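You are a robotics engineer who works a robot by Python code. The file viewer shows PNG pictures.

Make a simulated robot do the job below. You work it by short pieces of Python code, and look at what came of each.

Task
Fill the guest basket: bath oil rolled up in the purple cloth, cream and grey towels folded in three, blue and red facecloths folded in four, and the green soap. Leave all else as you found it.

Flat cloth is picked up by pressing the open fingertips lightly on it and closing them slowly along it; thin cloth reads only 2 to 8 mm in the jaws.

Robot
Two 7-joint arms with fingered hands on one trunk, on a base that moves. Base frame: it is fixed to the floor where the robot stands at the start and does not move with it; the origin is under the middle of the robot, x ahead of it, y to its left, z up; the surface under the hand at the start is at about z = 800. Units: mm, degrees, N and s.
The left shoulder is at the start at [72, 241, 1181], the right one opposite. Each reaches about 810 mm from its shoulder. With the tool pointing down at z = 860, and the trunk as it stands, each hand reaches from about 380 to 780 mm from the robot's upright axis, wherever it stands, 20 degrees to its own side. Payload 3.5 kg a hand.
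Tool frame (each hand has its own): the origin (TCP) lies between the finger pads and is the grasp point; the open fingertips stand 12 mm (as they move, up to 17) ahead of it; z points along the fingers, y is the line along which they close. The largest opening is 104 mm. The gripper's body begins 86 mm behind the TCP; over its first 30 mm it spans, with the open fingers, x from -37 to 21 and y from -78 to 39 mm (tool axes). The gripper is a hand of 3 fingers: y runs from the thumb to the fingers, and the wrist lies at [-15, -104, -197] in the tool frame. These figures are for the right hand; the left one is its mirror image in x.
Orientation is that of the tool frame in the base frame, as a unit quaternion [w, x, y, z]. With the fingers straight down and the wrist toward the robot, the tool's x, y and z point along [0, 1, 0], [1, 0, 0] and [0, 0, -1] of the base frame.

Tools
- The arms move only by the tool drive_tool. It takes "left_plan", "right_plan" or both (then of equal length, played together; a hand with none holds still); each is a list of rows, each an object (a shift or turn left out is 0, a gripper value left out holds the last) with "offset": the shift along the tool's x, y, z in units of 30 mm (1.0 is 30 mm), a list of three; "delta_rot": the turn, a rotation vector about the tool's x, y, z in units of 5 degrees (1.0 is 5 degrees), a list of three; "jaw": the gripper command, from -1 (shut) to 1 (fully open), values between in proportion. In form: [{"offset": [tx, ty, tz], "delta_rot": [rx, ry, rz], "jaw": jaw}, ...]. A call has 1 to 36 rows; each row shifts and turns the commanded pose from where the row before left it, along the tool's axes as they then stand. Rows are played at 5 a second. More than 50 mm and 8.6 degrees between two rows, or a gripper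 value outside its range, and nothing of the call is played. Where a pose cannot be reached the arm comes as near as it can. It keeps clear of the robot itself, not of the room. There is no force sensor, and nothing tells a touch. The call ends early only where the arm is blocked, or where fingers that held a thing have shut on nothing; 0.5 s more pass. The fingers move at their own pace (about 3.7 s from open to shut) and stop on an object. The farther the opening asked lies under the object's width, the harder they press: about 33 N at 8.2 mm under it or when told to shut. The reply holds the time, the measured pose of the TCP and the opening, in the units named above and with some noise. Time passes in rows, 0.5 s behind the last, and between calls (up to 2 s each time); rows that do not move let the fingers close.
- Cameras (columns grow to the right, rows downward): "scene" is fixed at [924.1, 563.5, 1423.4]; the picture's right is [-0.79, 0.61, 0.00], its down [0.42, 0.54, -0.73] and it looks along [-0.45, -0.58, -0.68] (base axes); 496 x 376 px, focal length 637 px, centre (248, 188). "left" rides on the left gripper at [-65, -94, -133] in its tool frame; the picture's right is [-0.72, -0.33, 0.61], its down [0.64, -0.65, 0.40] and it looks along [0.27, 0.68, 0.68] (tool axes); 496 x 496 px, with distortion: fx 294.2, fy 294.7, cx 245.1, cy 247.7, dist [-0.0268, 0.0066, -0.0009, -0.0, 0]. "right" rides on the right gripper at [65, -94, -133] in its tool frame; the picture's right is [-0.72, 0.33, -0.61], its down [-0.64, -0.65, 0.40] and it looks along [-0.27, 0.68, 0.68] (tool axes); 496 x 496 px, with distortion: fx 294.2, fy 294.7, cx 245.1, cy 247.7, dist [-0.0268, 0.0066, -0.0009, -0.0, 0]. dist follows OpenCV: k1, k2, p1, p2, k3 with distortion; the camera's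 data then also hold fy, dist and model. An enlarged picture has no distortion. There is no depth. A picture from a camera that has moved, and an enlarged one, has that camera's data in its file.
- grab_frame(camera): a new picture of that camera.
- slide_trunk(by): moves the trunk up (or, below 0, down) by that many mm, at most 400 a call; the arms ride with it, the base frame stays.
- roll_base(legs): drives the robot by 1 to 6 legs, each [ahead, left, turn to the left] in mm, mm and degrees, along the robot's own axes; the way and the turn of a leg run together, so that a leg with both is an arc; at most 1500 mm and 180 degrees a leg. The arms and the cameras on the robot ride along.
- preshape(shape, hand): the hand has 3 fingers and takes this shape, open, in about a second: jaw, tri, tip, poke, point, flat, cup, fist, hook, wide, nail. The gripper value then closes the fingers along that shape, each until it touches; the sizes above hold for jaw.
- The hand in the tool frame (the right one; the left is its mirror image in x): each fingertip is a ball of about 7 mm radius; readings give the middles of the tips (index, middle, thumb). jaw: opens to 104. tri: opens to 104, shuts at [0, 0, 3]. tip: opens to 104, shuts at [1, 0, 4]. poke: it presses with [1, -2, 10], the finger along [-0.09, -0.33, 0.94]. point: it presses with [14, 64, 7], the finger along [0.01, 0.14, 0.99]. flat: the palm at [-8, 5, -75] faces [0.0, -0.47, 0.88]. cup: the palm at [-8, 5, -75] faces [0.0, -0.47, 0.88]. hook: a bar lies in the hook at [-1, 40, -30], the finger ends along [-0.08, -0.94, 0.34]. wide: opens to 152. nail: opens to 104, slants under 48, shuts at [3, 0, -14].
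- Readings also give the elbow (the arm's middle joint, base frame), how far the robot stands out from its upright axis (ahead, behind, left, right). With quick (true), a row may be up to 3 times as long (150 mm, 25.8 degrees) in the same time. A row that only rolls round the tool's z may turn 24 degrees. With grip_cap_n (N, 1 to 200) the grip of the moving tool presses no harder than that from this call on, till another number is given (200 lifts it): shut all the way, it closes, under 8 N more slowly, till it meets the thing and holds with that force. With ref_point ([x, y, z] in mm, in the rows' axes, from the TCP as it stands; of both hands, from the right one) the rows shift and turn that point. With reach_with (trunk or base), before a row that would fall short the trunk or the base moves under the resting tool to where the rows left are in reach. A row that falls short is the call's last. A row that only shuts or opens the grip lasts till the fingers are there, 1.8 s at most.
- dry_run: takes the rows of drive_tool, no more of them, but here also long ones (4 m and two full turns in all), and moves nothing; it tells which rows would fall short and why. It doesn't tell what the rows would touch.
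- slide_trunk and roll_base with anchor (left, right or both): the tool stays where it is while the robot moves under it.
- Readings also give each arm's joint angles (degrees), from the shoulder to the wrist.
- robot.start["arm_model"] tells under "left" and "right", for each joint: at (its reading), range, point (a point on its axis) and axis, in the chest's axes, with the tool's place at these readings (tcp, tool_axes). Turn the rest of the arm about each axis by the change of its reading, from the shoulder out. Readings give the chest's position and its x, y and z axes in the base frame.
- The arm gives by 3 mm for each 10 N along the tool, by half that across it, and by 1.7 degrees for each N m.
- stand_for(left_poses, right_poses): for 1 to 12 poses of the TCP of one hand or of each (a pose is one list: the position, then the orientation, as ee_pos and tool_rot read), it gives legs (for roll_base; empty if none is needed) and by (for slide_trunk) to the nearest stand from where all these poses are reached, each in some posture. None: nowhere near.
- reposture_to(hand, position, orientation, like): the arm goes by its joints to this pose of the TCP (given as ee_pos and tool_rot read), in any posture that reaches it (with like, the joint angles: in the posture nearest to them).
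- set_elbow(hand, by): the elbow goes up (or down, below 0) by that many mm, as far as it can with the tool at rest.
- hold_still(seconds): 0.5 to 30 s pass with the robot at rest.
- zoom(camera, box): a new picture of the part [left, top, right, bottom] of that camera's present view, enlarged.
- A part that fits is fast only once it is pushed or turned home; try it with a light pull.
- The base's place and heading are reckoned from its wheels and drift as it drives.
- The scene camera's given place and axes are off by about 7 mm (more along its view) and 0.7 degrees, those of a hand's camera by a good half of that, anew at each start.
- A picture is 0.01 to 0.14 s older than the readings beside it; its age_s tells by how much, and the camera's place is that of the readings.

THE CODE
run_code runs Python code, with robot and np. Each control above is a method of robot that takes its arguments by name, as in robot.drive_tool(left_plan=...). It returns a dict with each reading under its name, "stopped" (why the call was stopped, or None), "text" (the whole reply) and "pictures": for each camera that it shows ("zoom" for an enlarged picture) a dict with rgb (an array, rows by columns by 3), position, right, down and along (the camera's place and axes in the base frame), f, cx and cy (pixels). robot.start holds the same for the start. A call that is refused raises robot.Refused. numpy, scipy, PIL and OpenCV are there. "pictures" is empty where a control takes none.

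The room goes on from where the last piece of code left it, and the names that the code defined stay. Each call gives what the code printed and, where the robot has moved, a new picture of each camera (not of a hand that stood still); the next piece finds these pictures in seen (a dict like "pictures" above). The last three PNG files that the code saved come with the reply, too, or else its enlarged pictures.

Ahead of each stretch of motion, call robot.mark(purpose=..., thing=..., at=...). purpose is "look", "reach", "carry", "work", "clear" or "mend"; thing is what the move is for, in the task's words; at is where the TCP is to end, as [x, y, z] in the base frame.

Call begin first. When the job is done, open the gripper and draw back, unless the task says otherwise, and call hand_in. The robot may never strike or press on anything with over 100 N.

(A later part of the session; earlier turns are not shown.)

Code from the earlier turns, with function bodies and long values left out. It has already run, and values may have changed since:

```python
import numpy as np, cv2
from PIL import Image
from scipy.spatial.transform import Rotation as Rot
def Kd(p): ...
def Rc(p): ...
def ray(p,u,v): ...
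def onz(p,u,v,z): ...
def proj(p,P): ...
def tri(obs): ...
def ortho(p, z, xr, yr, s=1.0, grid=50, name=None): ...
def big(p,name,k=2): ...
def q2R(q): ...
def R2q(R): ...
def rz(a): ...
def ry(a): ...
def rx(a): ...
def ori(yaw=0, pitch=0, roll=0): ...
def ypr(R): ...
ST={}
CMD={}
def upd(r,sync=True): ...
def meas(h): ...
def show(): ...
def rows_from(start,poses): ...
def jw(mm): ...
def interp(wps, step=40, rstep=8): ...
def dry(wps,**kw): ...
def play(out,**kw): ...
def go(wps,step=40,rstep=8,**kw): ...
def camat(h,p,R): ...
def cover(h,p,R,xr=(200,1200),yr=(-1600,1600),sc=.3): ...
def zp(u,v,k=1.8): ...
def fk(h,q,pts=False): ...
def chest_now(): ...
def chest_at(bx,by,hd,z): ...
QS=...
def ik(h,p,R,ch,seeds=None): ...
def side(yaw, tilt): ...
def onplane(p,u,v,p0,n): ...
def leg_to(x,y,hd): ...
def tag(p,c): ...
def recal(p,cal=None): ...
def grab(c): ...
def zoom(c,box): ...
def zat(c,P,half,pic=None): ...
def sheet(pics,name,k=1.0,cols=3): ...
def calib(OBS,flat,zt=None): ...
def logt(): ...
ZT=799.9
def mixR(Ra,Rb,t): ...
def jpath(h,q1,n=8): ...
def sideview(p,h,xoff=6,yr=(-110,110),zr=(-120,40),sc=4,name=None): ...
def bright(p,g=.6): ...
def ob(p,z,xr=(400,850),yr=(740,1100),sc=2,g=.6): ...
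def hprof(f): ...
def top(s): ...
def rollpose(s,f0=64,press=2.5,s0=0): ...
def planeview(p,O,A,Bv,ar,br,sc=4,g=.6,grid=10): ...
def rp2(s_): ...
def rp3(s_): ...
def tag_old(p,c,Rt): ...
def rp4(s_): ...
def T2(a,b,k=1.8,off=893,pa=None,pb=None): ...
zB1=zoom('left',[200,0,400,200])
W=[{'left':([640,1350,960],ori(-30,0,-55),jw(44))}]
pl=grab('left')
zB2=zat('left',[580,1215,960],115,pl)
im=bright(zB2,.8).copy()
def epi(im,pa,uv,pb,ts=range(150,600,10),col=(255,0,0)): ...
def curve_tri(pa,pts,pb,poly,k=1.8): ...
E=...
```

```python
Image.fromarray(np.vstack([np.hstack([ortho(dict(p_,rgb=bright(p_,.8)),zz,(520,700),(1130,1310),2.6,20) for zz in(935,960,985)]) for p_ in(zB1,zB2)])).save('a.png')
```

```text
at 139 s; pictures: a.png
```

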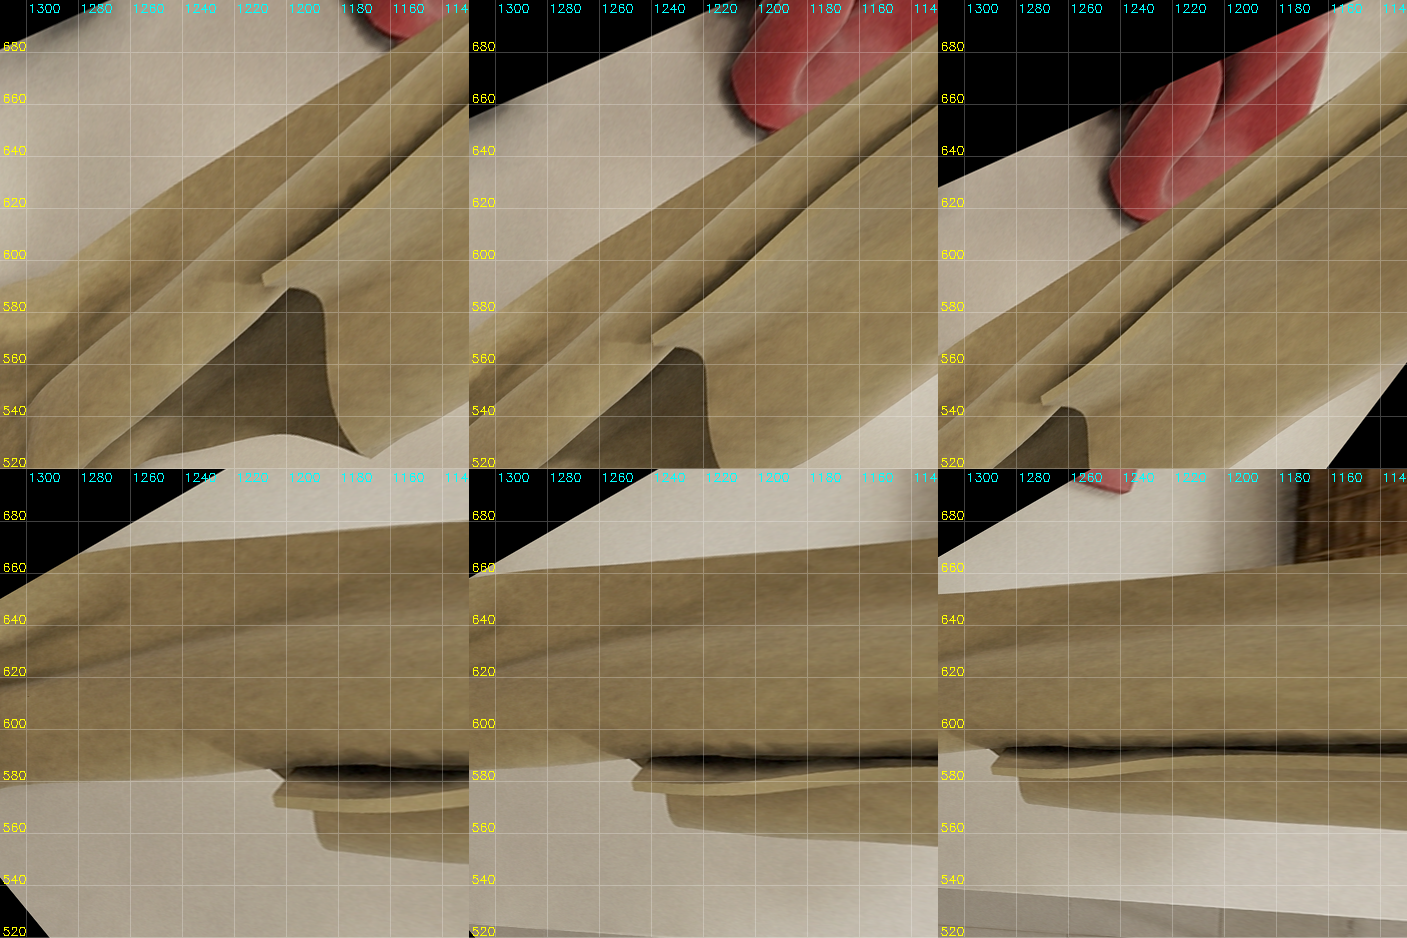

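```python
RB=ori(0,0,-75);PB=np.array([576,1212,966.])
W=[{'left':([585,1290,985],mixR(meas('left')[1],RB,.8),jw(30))},{'left':(PB-RB[:,2]*38,RB)}]
print(dry(W+[{'left':(PB,RB)}]))
r=go(W,step=22,grip_cap_n=15); show()
pl=grab('left'); zB3=zat('left',PB,70,pl); im=bright(zB3,.8).copy()
for X in [[575.5,1233,953]]+list(E): cv2.circle(im,tuple(int(v) for v in proj(zB3,X)),3,(255,0,0),1)
for t in ST['left_fingertips']: cv2.circle(im,tuple(int(v) for v in proj(zB3,PB+RB@np.array(t))),4,(0,0,255),1)
big(dict(rgb=im),'a.png',1.8)
```

```text
every row is in reach
left fingertips at the last pose, as now bent (base frame): [[605.0, 1207.0, 970.0], [605.0, 1211.0, 954.0], [546.0, 1210.0, 965.0]]
left [ 575.1 1249.8  975.7] ypr [  0.   -0.1 -75.1] open 27.7 jaw q [16.2, 32.9, -28.7, 112.5, 61.5, -27.4, 54.1] elb [247.0, 1608.0, 975.0]
right [ 619.8 1149.1 1210.2] ypr [15.1 18.   0. ] open 7.6 jaw q [90.9, 24.4, -55.6, 112.0, 47.5, -93.6, 53.4] elb [421.0, 861.0, 1216.0]
base [100.3, 1224.3, -3.3] trunk [-323.0, 431.0] chest [135.7, 1221.2, 1229.2] t 141.2 stopped None
at 142 s; pictures: scene, left, a.png
```

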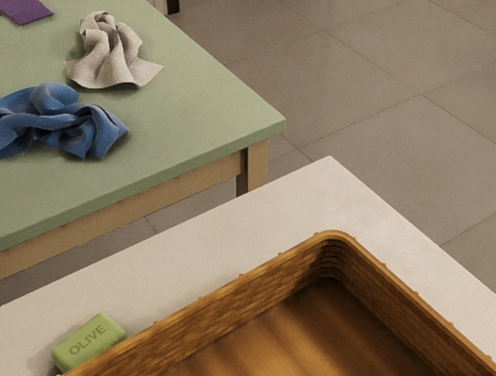

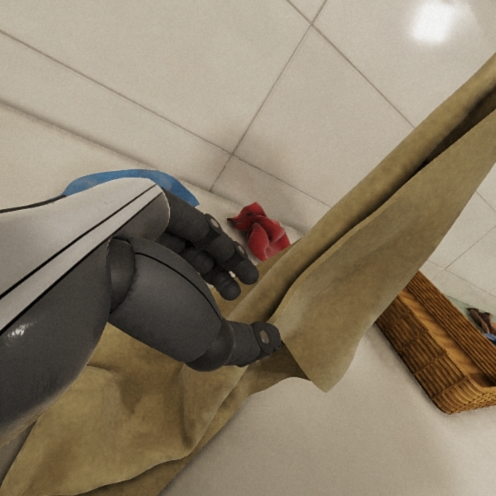

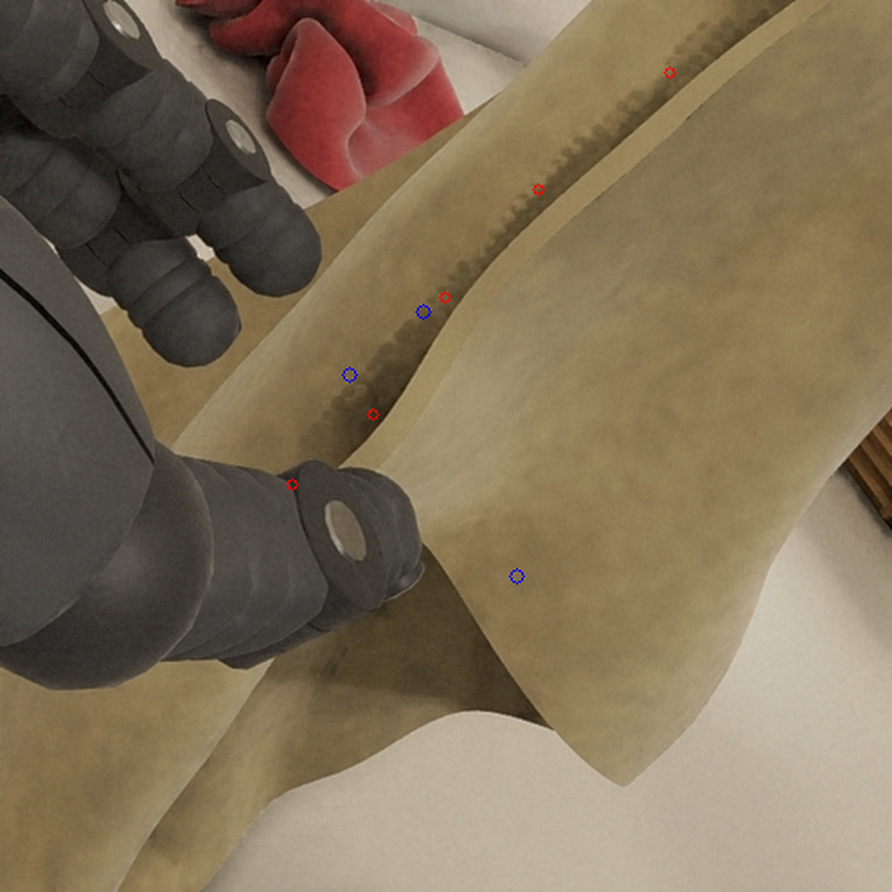

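```python
PB=np.array([575,1207,965.])
r=go([{'left':(PB,RB)}],step=14)
pl=grab('left'); a=zat('left',PB,60,pl)
r=go([{'left':(None,None,-1),'n':2}]); print(ST['left_opening'],ST['left_fingertips'])
b=zat('left',PB,60)
sheet([bright(a,.8),bright(b,.8)],'a.png',1.6,2)
```

```text
0.0 [[-2.3, 4.5, 3.8], [11.4, 2.4, 3.2], [3.3, -9.1, 3.7]]
at 146 s; pictures: scene, left, a.png
```

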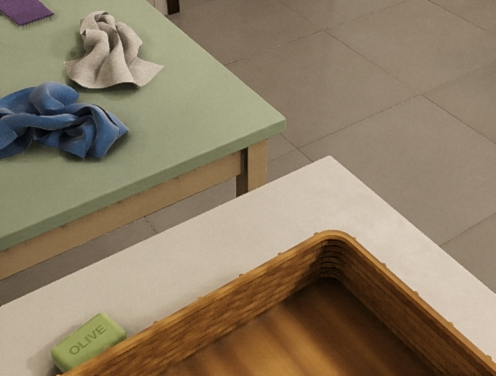

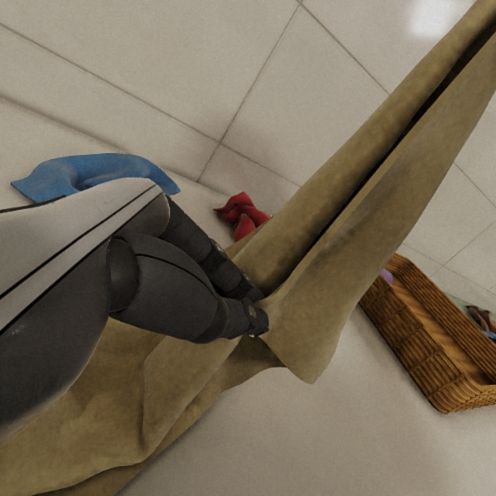

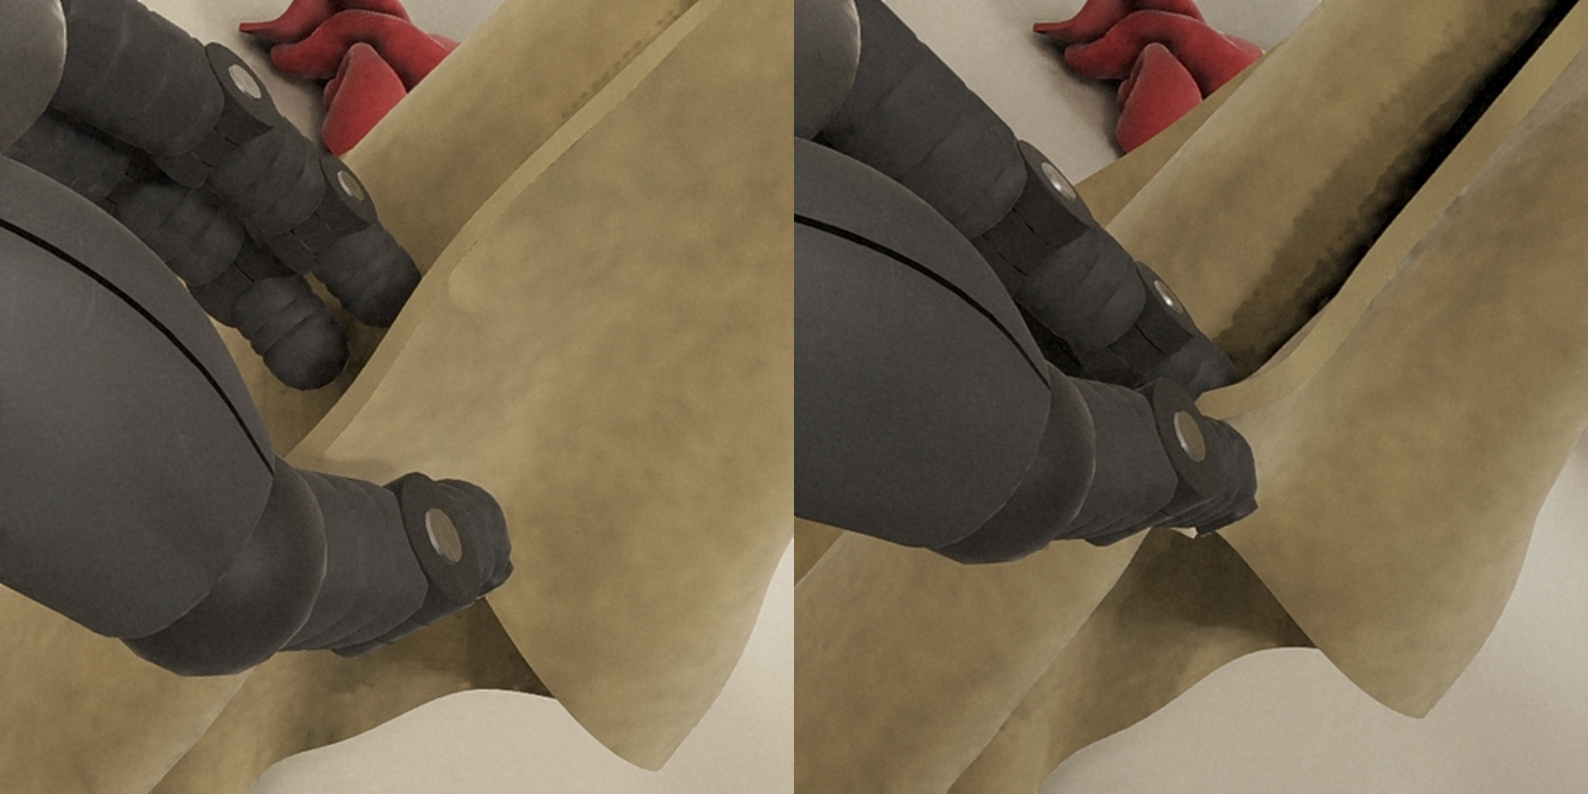

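```python
robot.mark(purpose='work',thing='cream towel: stretch its short edge between both hands',at=[620,1370,1210])
PAh=CMD['right'][0].copy();print(np.linalg.norm(PB-PAh))
r=go([{'left':([582,1262,990],ori(0,0,-68))}],step=14); print(ST['left_opening'],ST['left_fingertips'])
pl=grab('left');pr=grab('right')
sheet([bright(zat('left',meas('left')[0],60,pl),.8),bright(pr,.8)],'a.png',1.6,2)
```

```text
255.5366901249212
0.0 [[-2.3, 4.5, 3.8], [11.4, 2.4, 3.2], [3.3, -9.1, 3.7]]
at 148 s; pictures: scene, left, a.png
```

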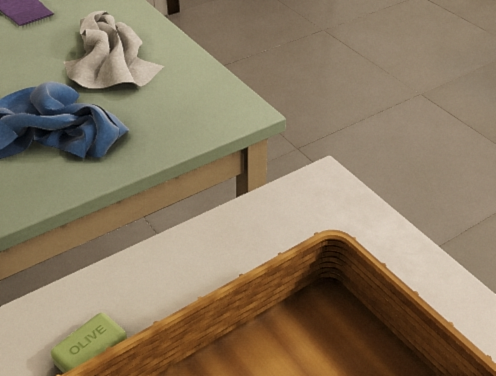

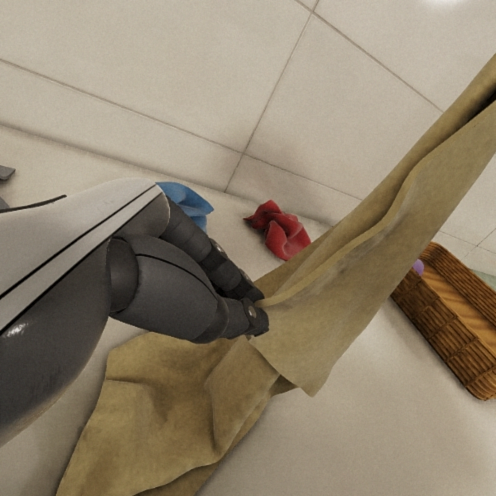

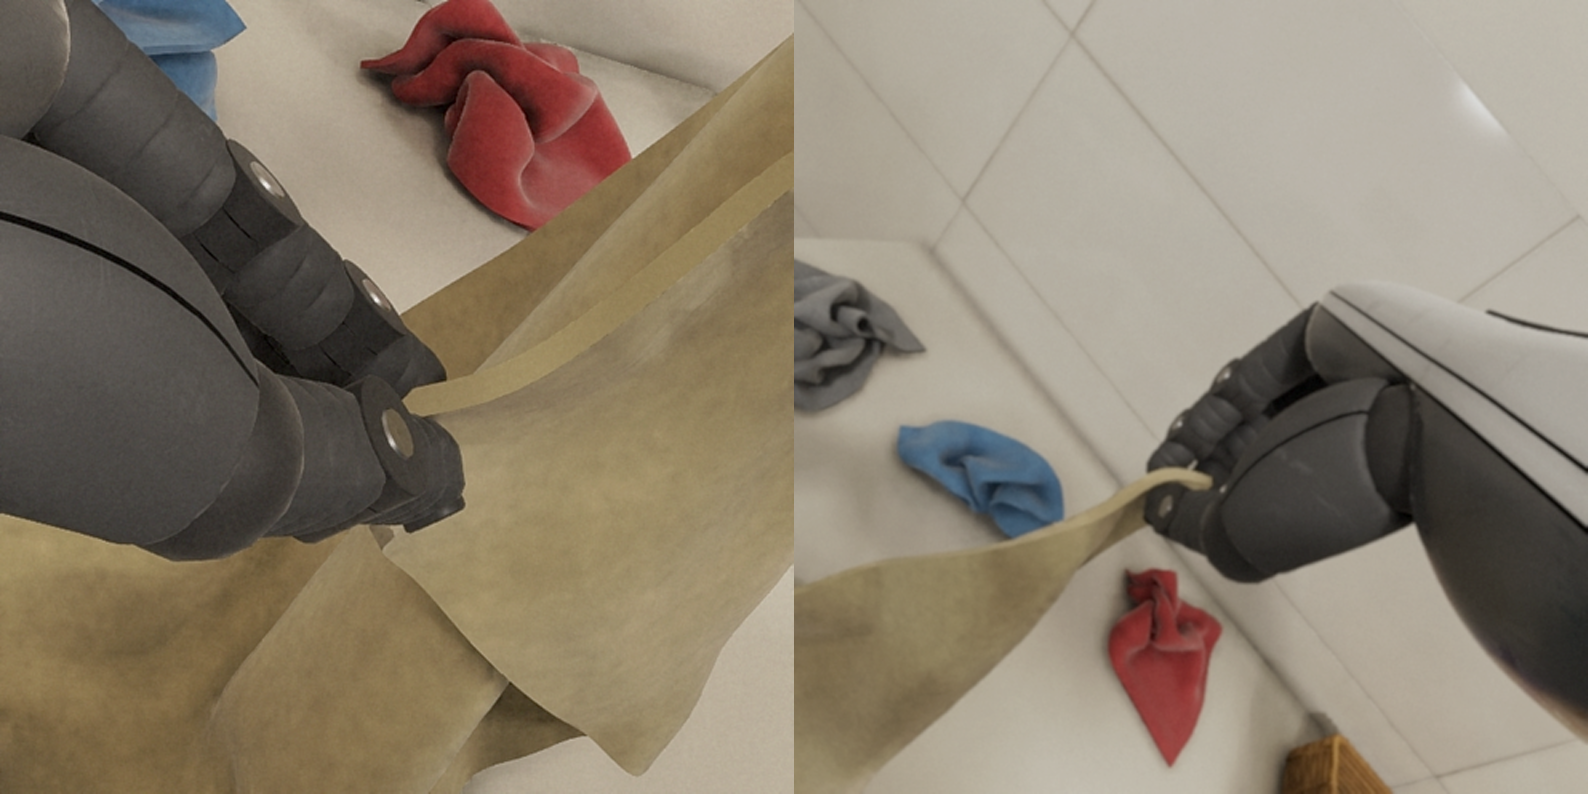

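```python
def arc2(A1,v1,RA1,RB1,n,L=None,hA='right',hB='left'):
    A0,RA0=CMD[hA];B0,RB0=CMD[hB];v0=B0-A0;v1=np.array(v1,float);L0,L1=np.linalg.norm(v0),np.linalg.norm(v1)
    ax=np.cross(v0,v1);ang=np.arctan2(np.linalg.norm(ax),v0@v1);ax=ax/np.linalg.norm(ax)
    W=[]
    for t in np.linspace(0,1,n+1)[1:]:
        A=A0+(np.array(A1)-A0)*t;v=Rot.from_rotvec(ax*ang*t).apply(v0)/L0*(L0+(L1-L0)*t)
        W.append({hA:(A,mixR(RA0,RA1,t)),hB:(A+v,mixR(RB0,RB1,t))})
    return W
TY=-3;td=rz(TY)[:,0];tw=rz(TY)[:,1]
W=arc2([690,1068,1285],tw*248,ori(TY+5,22,15),ori(TY-5,22,-15),8)
print(dry(W))
r=go(W,step=26); show()
pl=grab('left');pr=grab('right')
sheet([bright(pl,.8),bright(pr,.8)],'a.png',1.6,2)
```

```text
every row is in reach
left fingertips at the last pose, as now bent (base frame): [[707.0, 1312.0, 1283.0], [709.0, 1325.0, 1281.0], [696.0, 1318.0, 1277.0]]
right fingertips at the last pose, as now bent (base frame): [[698.0, 1074.0, 1287.0], [700.0, 1058.0, 1283.0], [685.0, 1067.0, 1282.0]]
left [ 702.8 1316.  1285.1] ypr [ -8.   22.  -14.9] open 0.0 jaw q [88.6, 27.4, -38.6, 97.1, 48.1, -88.2, 45.1] elb [452.0, 1567.0, 1212.0]
right [ 689.5 1067.9 1285.3] ypr [ 2.1 22.2 15.1] open 7.6 jaw q [91.9, 30.2, -44.5, 96.9, 51.7, -84.1, 47.9] elb [406.0, 830.0, 1227.0]
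base [100.3, 1224.3, -3.3] trunk [-323.0, 431.0] chest [135.8, 1221.2, 1229.2] t 152.3 stopped None
at 153 s; pictures: scene, right, left, a.png
```

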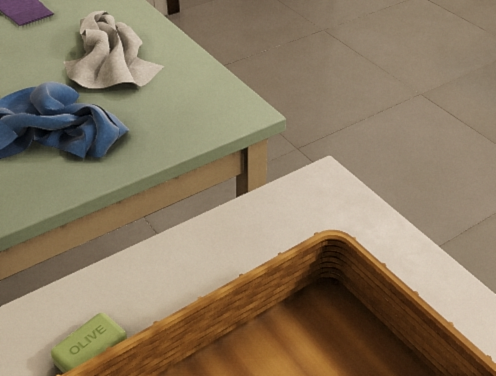

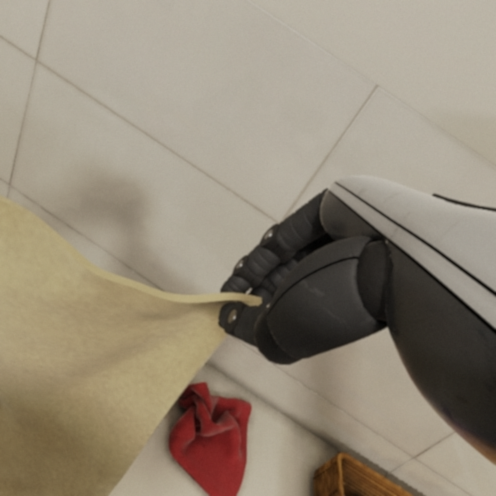

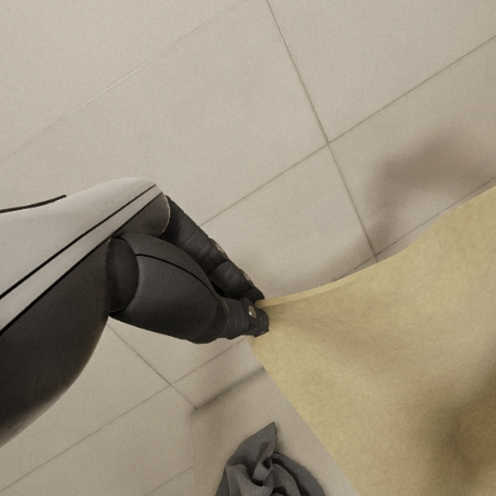

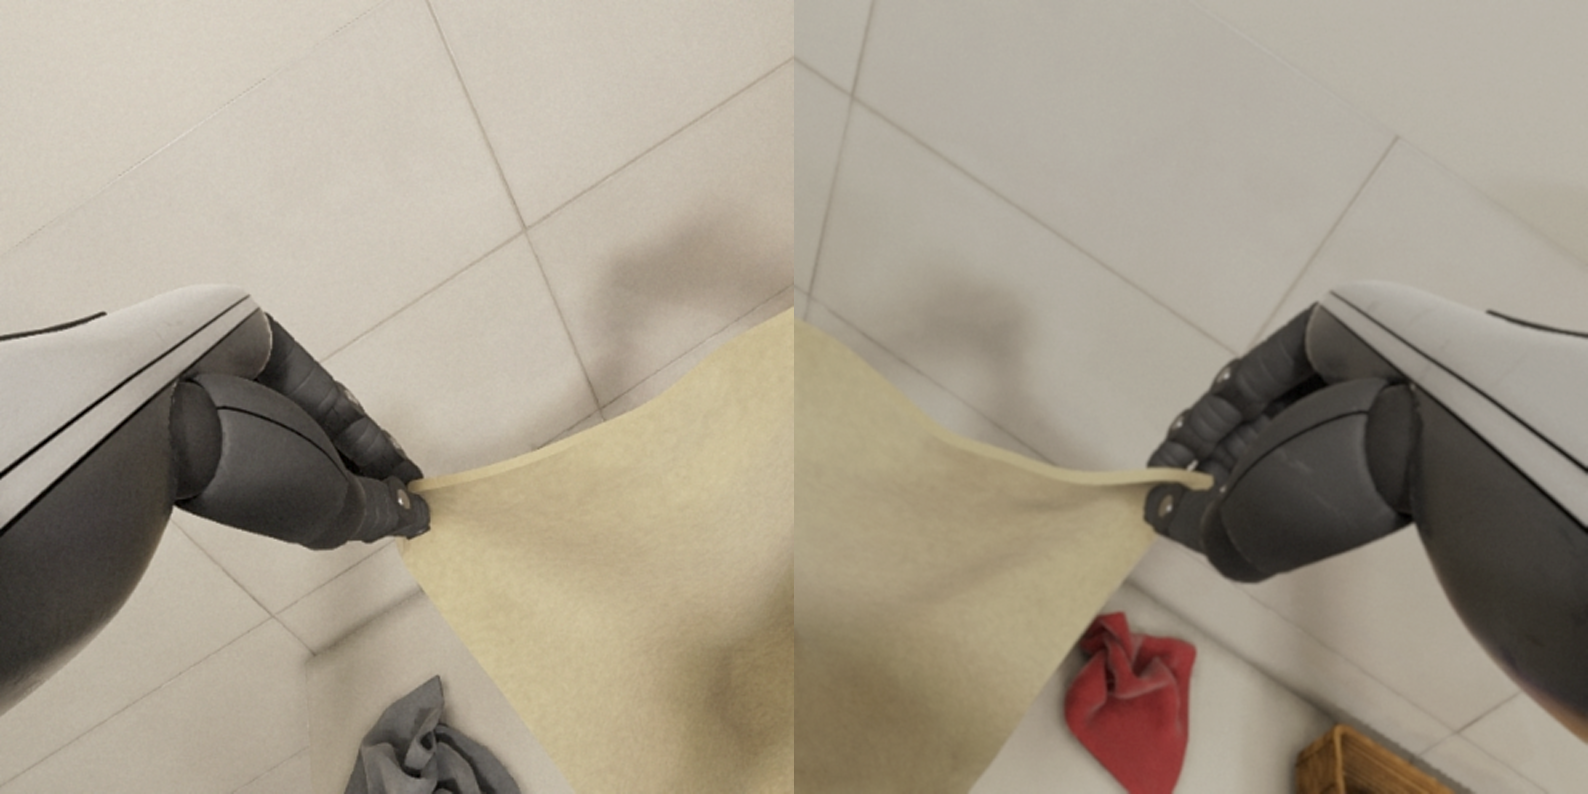

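```python
A,Bp=CMD['right'][0].copy(),CMD['left'][0].copy();M=(A+Bp)/2
for p_,uv in[(pl,(495,195)),(pr,(0,200))]:
    print(onplane(p_,*uv,M,tw).round(0), M.round(0))
print(tri([(pl,495,193),(pr,0,200)]))
for pt in(8,0,-5):
    RA_,RB_=ori(TY+12,pt,0),ori(TY-12,pt,0)
    print(pt,dry([{'right':(A+[20,-3,10],RA_),'left':(Bp+[20,3,10],RB_)}])[:150])
    c=camat('left',Bp+[20,3,10],RB_);print(proj(c,[Bp+[20,20,-470],Bp+[20,-130,-470],Bp+[20,-270,-470]]).round())
```

```text
[ 653. 1194. 1291.] [ 696. 1192. 1285.]
[ 663. 1194. 1286.] [ 696. 1192. 1285.]
(array([ 657.83236008, 1189.65086002, 1289.13831101]), [1.3, 1.3])
8 every row is in reach
left fingertips at the last pose, as now bent (base frame): [[726.0, 1315.0, 1291.0], [729.0, 1328.0, 1292.0], [715.0, 1324.0, 1
[[441. 429.]
 [507. 356.]
 [570. 286.]]
0 every row is in reach
left fingertips at the last pose, as now bent (base frame): [[726.0, 1316.0, 1291.0], [728.0, 1328.0, 1292.0], [715.0, 1324.0, 1
[[412. 388.]
 [470. 321.]
 [527. 255.]]
-5 every row is in reach
left fingertips at the last pose, as now bent (base frame): [[726.0, 1316.0, 1290.0], [728.0, 1328.0, 1291.0], [714.0, 1324.0, 1
[[396. 365.]
 [450. 301.]
 [504. 237.]]
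at 154 s; pictures: scene
```

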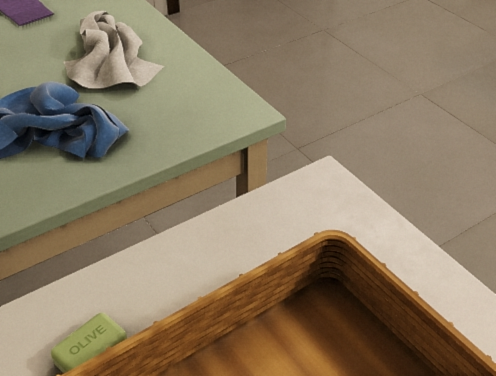

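```python
def two(M,sep,pitch,yaw=12,roll=0,ty=None,jaw=None):
    ty=TY if ty is None else ty; w=rz(ty)[:,1];M=np.array(M,float)
    return {'right':(M-w*sep/2,ori(ty+yaw,pitch,roll),jaw),'left':(M+w*sep/2,ori(ty-yaw,pitch,-roll),jaw)}
W=[two([735,1190,1295],258,0,8,3)]
print(dry(W))
r=go(W,step=12,rstep=5); show()
pl=grab('left');pr=grab('right')
sheet([bright(pl,.8),bright(pr,.8)],'a.png',1.6,2)
```

```text
every row is in reach
left fingertips at the last pose, as now bent (base frame): [[745.0, 1316.0, 1291.0], [746.0, 1329.0, 1291.0], [733.0, 1323.0, 1291.0]]
right fingertips at the last pose, as now bent (base frame): [[736.0, 1067.0, 1292.0], [738.0, 1051.0, 1291.0], [723.0, 1059.0, 1294.0]]
left [ 741.2 1319.6 1294.4] ypr [-11.1  -0.1  -3. ] open 0.0 jaw q [109.1, 10.2, -46.8, 49.2, 53.2, -97.1, 22.2] elb [459.0, 1477.0, 1313.0]
right [ 727.9 1060.5 1295.2] ypr [4.9 0.  3. ] open 7.6 jaw q [111.0, 10.8, -52.1, 48.2, 58.0, -94.7, 23.3] elb [426.0, 930.0, 1321.0]
base [100.3, 1224.3, -3.3] trunk [-323.0, 431.0] chest [135.8, 1221.1, 1229.1] t 155.7 stopped None
at 156 s; pictures: scene, right, left, a.png
```

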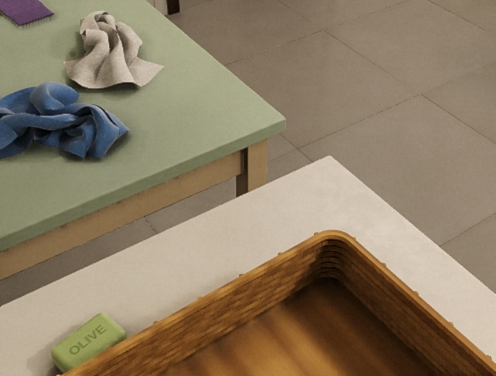

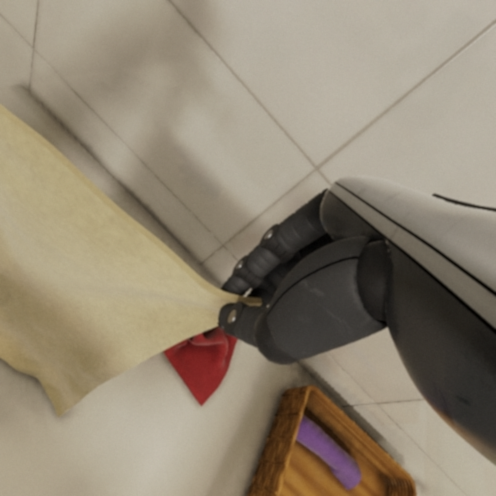

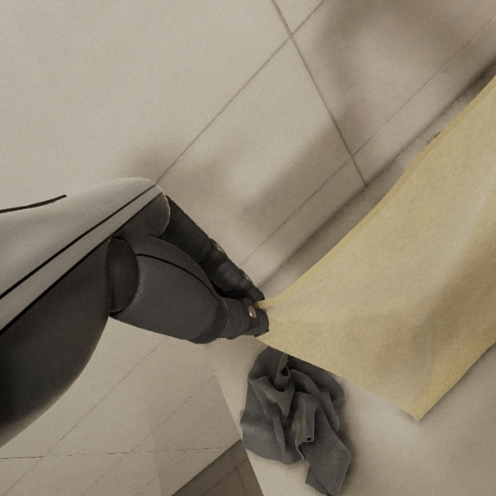

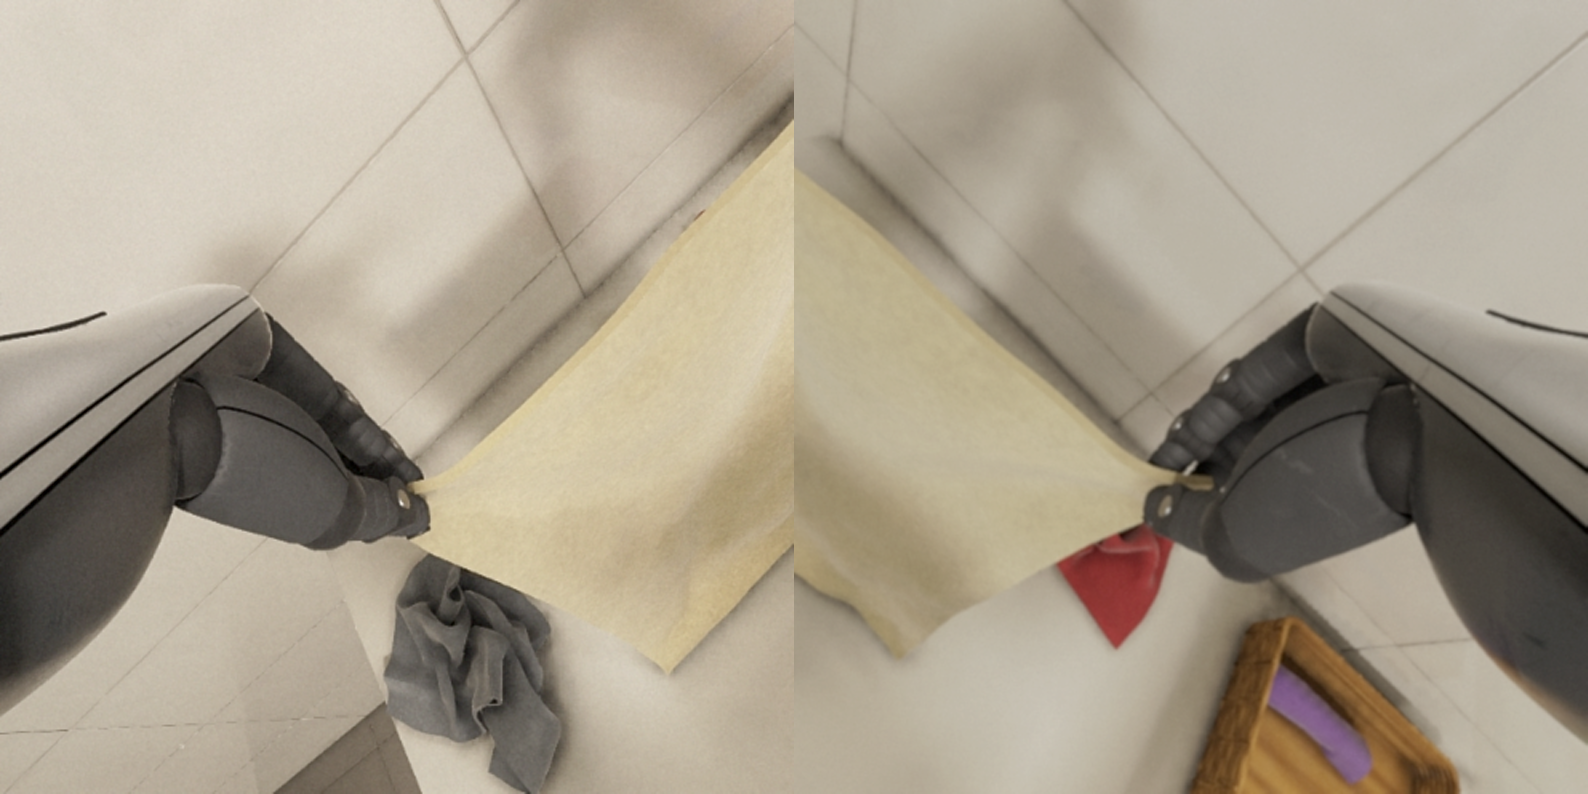

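```python
zl=zoom('left',[330,270,495,435]);zr=zoom('right',[0,280,165,445])
sheet([bright(zl,.9),bright(zr,.9)],'a.png',1.6,2)
Image.fromarray(np.hstack([ob(zl,803,(580,860),(1000,1400),2,.9),ob(zr,803,(580,860),(1000,1400),2,.9)])).save('b.png')
```

```text
at 158 s; pictures: a.png, b.png
```

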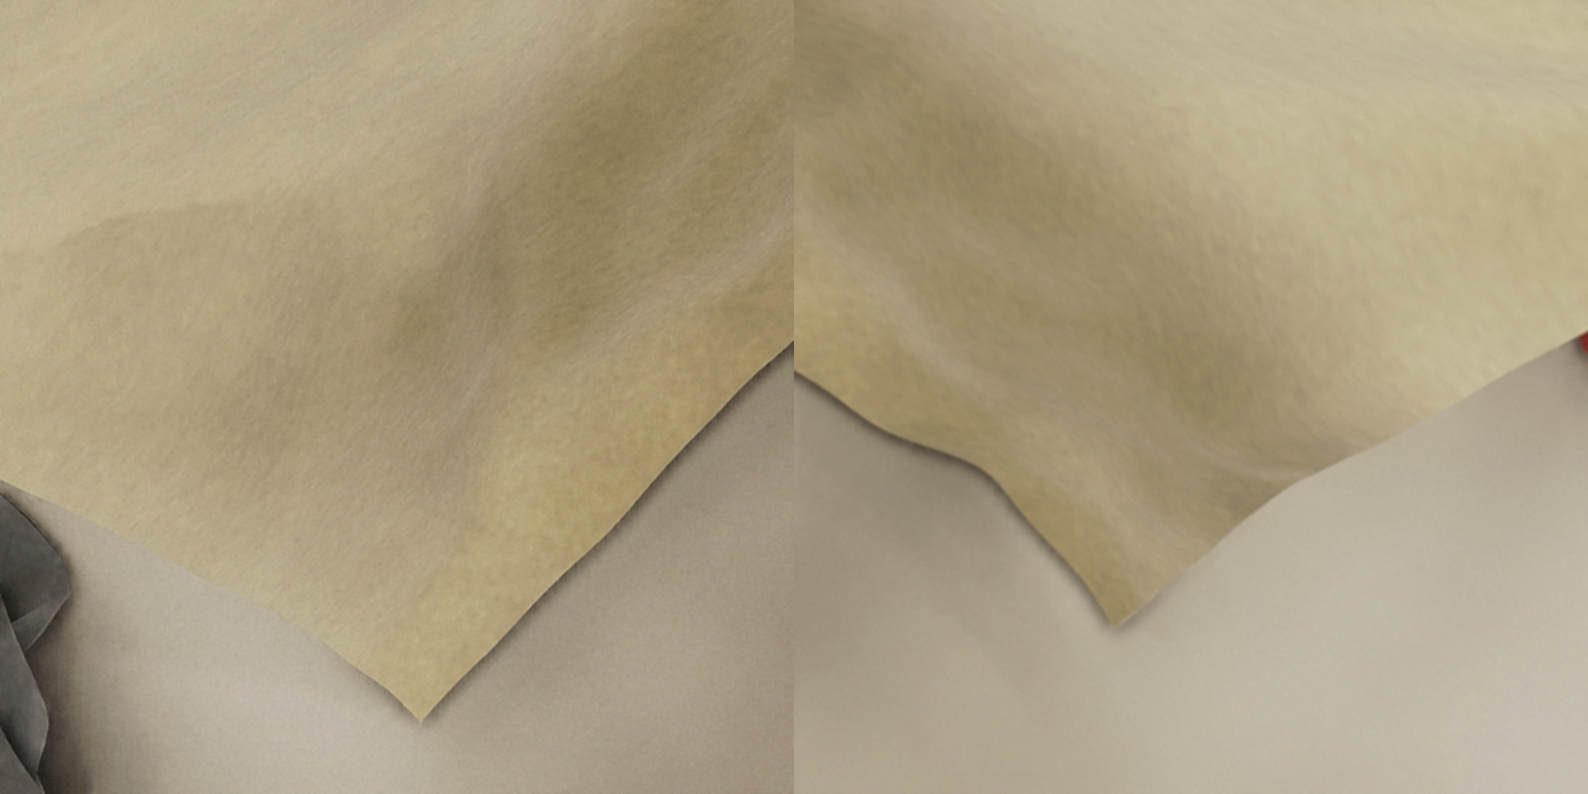

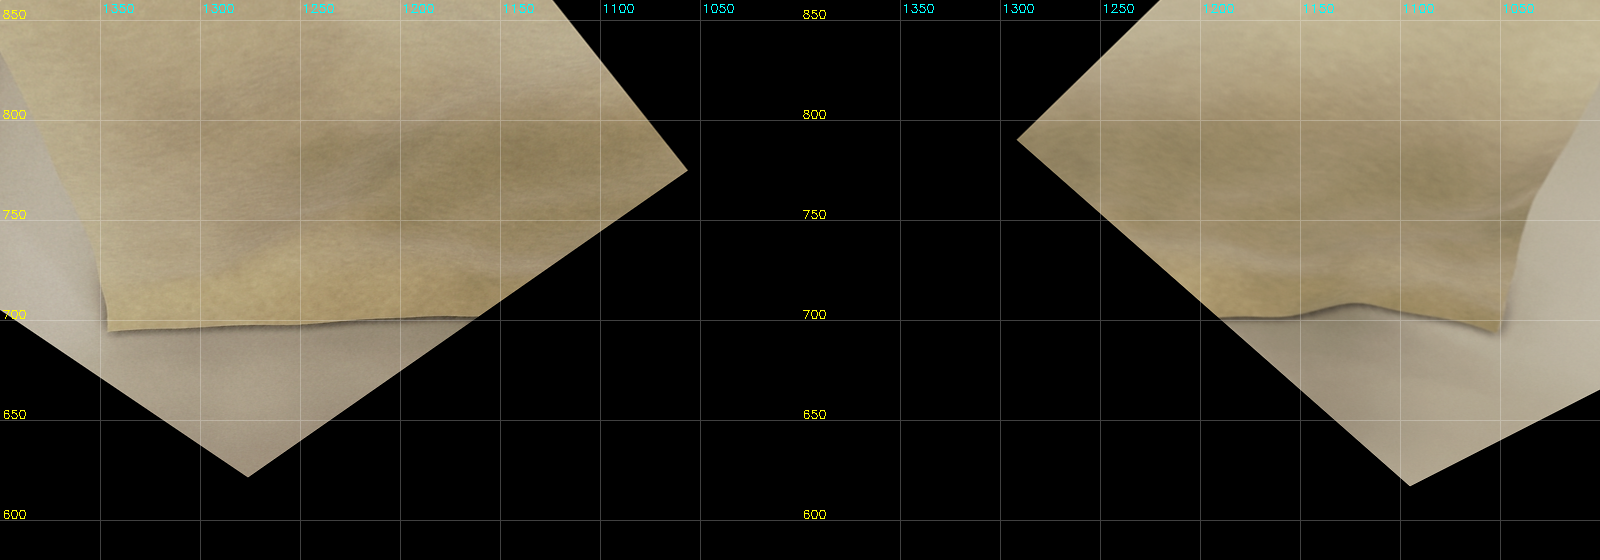

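```python
ch=chest_now()
for x in(450,490):
  for pt in(0,12,25):
    for yw in(8,20):
        w=two([x,1190,1330],258,pt,yw,3)
        print(x,pt,yw,[ (lambda e:(e[0],int(e[1][3]),int(e[1][5])))(ik(h,*w[h][:2],ch,[ST[h+'_joint angles']]+QS['l'][:2])) for h in('right','left')],dry([two([640,1190,1335],258,pt,yw,3),w])[:110].replace('\n',' '))
```

```text
450 0 8 [(0.0, 115, -98), (0.0, 113, -97)] every row is in reach left fingertips at the last pose, as now bent (base frame): [[460.0, 1316.0, 1326.0], [4
450 0 20 [(0.0, 114, -95), (0.0, 113, -94)] every row is in reach left fingertips at the last pose, as now bent (base frame): [[459.0, 1315.0, 1326.0], [4
450 12 8 [(0.0, 125, -95), (0.0, 124, -95)] every row is in reach left fingertips at the last pose, as now bent (base frame): [[461.0, 1316.0, 1327.0], [4
450 12 20 [(0.0, 124, -90), (0.0, 124, -90)] every row is in reach left fingertips at the last pose, as now bent (base frame): [[460.0, 1315.0, 1327.0], [4
450 25 8 [(0.0, 136, -93), (0.0, 135, -94)] every row is in reach left fingertips at the last pose, as now bent (base frame): [[461.0, 1316.0, 1328.0], [4
450 25 20 [(0.0, 135, -86), (0.0, 135, -86)] every row is in reach left fingertips at the last pose, as now bent (base frame): [[460.0, 1315.0, 1328.0], [4
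490 0 8 [(0.0, 108, -95), (0.0, 108, -95)] every row is in reach left fingertips at the last pose, as now bent (base frame): [[500.0, 1316.0, 1326.0], [5
490 0 20 [(0.0, 107, -94), (0.0, 107, -92)] every row is in reach left fingertips at the last pose, as now bent (base frame): [[499.0, 1315.0, 1326.0], [5
490 12 8 [(0.0, 120, -92), (0.0, 119, -93)] every row is in reach left fingertips at the last pose, as now bent (base frame): [[501.0, 1316.0, 1327.0], [5
490 12 20 [(0.0, 119, -89), (0.0, 118, -87)] every row is in reach left fingertips at the last pose, as now bent (base frame): [[500.0, 1315.0, 1327.0], [5
490 25 8 [(0.0, 131, -91), (0.0, 130, -91)] every row is in reach left fingertips at the last pose, as now bent (base frame): [[501.0, 1316.0, 1328.0], [5
490 25 20 [(0.0, 130, -82), (0.0, 130, -84)] every row is in reach left fingertips at the last pose, as now bent (base frame): [[500.0, 1315.0, 1328.0], [5
at 158 s; pictures: scene
```

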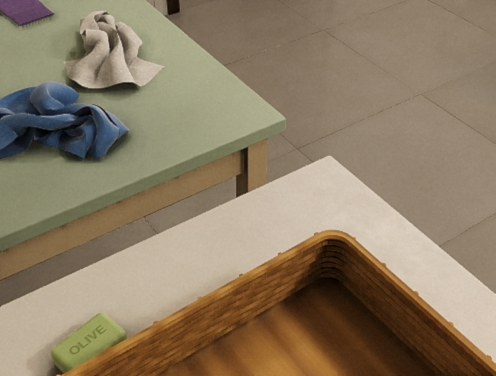

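```python
def path2(pts,sep,yaw=8,roll=3,y0=1190,x0=600,ty=None):
    # pts: (x along the table, z, pitch)
    ty=TY if ty is None else ty
    return [two([x,y0+(x-x0)*np.tan(np.radians(ty)),z_],sep,pt,yaw,roll,ty) for x,z_,pt in pts]
robot.mark(purpose='work',thing='cream towel: lay it flat',at=[790,1170,975])
go1=[(728,1315,2),(712,1332,3),(688,1338,4)]+[(x,1338,5) for x in(660,630,600,570,540,510,482,458,440,428,421,418)]
lay=[(418,1330,5),(420,1318,5),(426,1305,5),(438,1292,5),(455,1279,5),(477,1263,5),(500,1245,5),(522,1226,5)]+[(522+22*i,1226-22*i,5+i*.4) for i in range(1,12)]
print(lay[-1]); W=path2(go1+lay,258)
print(dry(W[::3]+[W[-1]]))
r=go(W,step=45); show()
pl=grab('left');pr=grab('right')
sheet([bright(pl,.9),bright(pr,.9)],'a.png',1.6,2)
```

```text
(764, 984, 9.4)
every row is in reach
left fingertips at the last pose, as now bent (base frame): [[774.0, 1307.0, 980.0], [776.0, 1320.0, 981.0], [763.0, 1315.0, 978.0]]
right fingertips at the last pose, as now bent (base frame): [[765.0, 1058.0, 983.0], [767.0, 1043.0, 982.0], [751.0, 1051.0, 982.0]]
left [ 769.8 1311.1  983.4] ypr [-11.1   9.3  -2.9] open 0.0 jaw q [91.2, 28.6, -94.5, 77.6, 50.5, -48.9, 58.5] elb [453.0, 1564.0, 1199.0]
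right [ 756.  1052.5  983.9] ypr [5.1 9.2 3.3] open 7.6 jaw q [91.0, 29.8, -94.0, 77.6, 51.8, -48.0, 56.5] elb [409.0, 840.0, 1199.0]
base [100.2, 1224.3, -3.3] trunk [-323.0, 431.0] chest [135.4, 1221.1, 1228.5] t 164.9 stopped None
at 165 s; pictures: scene, right, left, a.png
```

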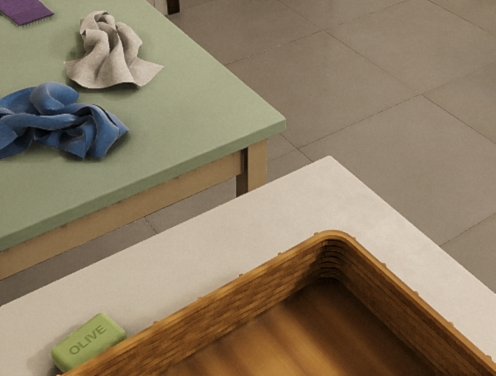

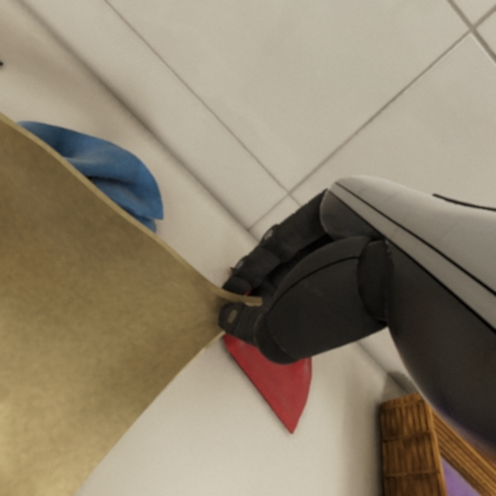

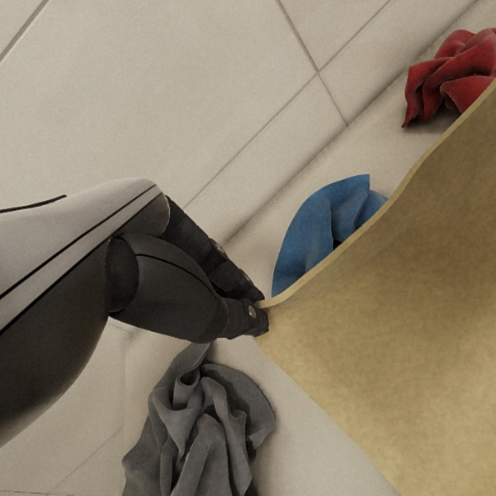

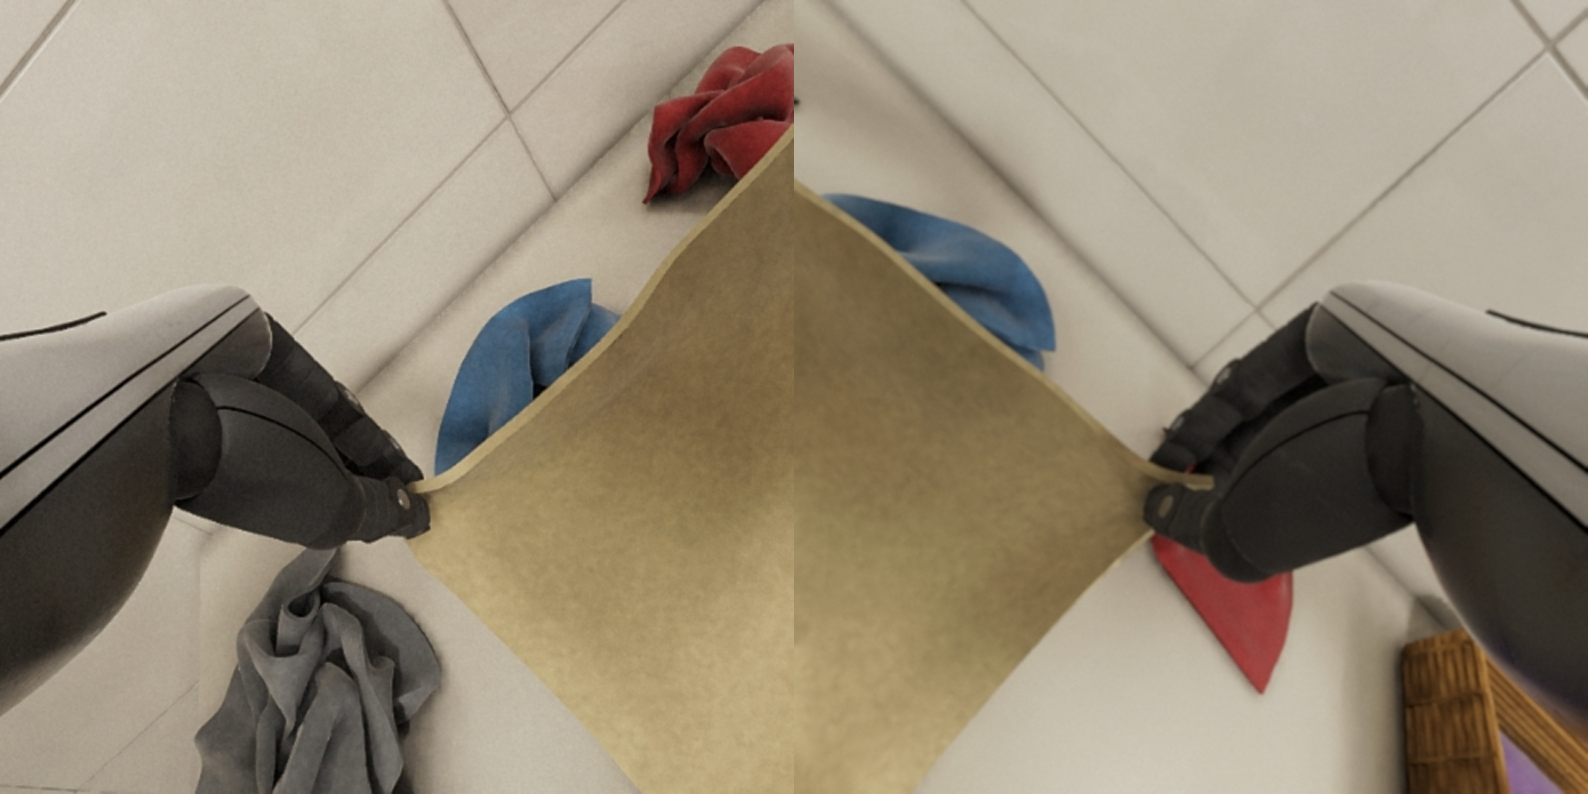

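```python
O=np.array([600,1190,ZT])
Image.fromarray(np.hstack([planeview(pl,O+tw*150,td,[0,0,1],(20,230),(-10,220),3.2,.9,20),planeview(pr,O-tw*146,td,[0,0,1],(20,230),(-10,220),3.2,.9,20)])).save('a.png')
```

```text
at 165 s; pictures: a.png
```

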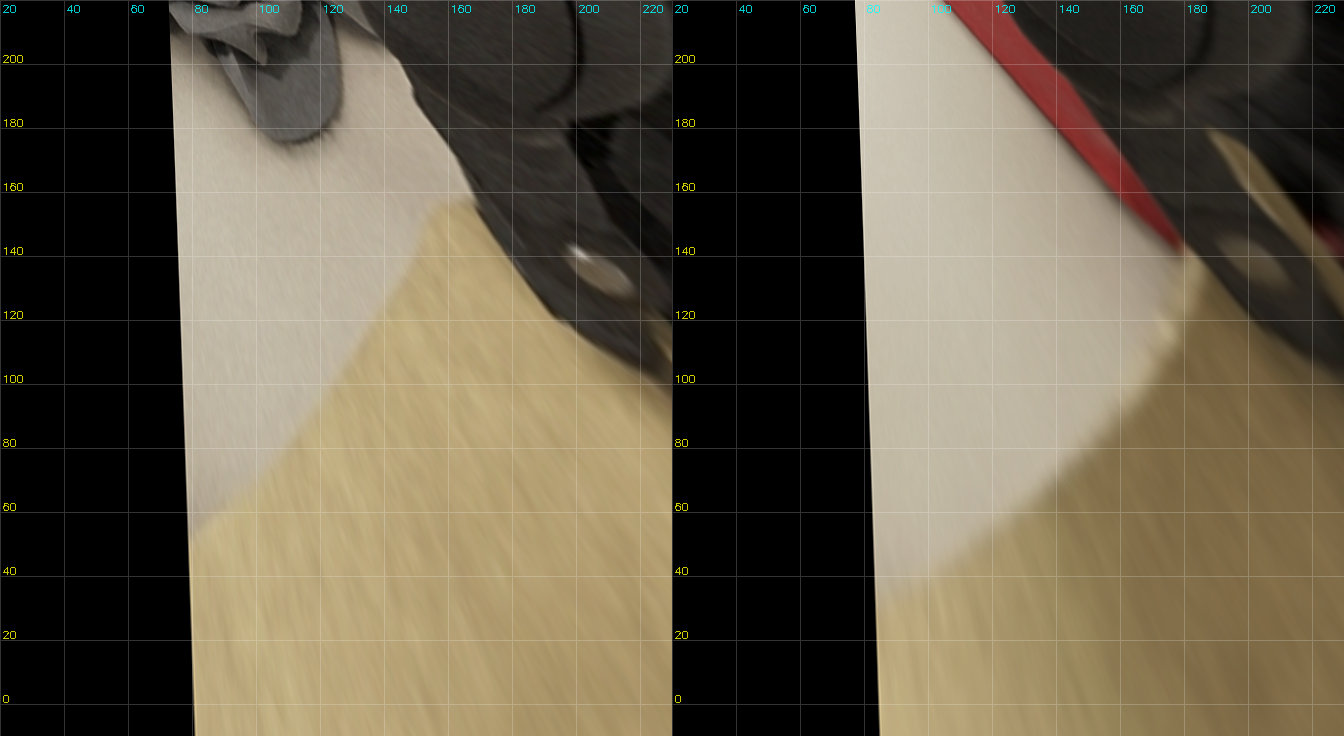

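```python
Image.fromarray(np.hstack([ob(pl,803,(600,900),(980,1420),1.8,.9),ob(pr,803,(600,900),(980,1420),1.8,.9)])).save('a.png')
print(pl['position'],pr['position'])
```

```text
[ 643.29217143 1277.24688011 1104.15425532] [ 640.17917981 1099.71807861 1103.16437819]
at 165 s; pictures: a.png
```

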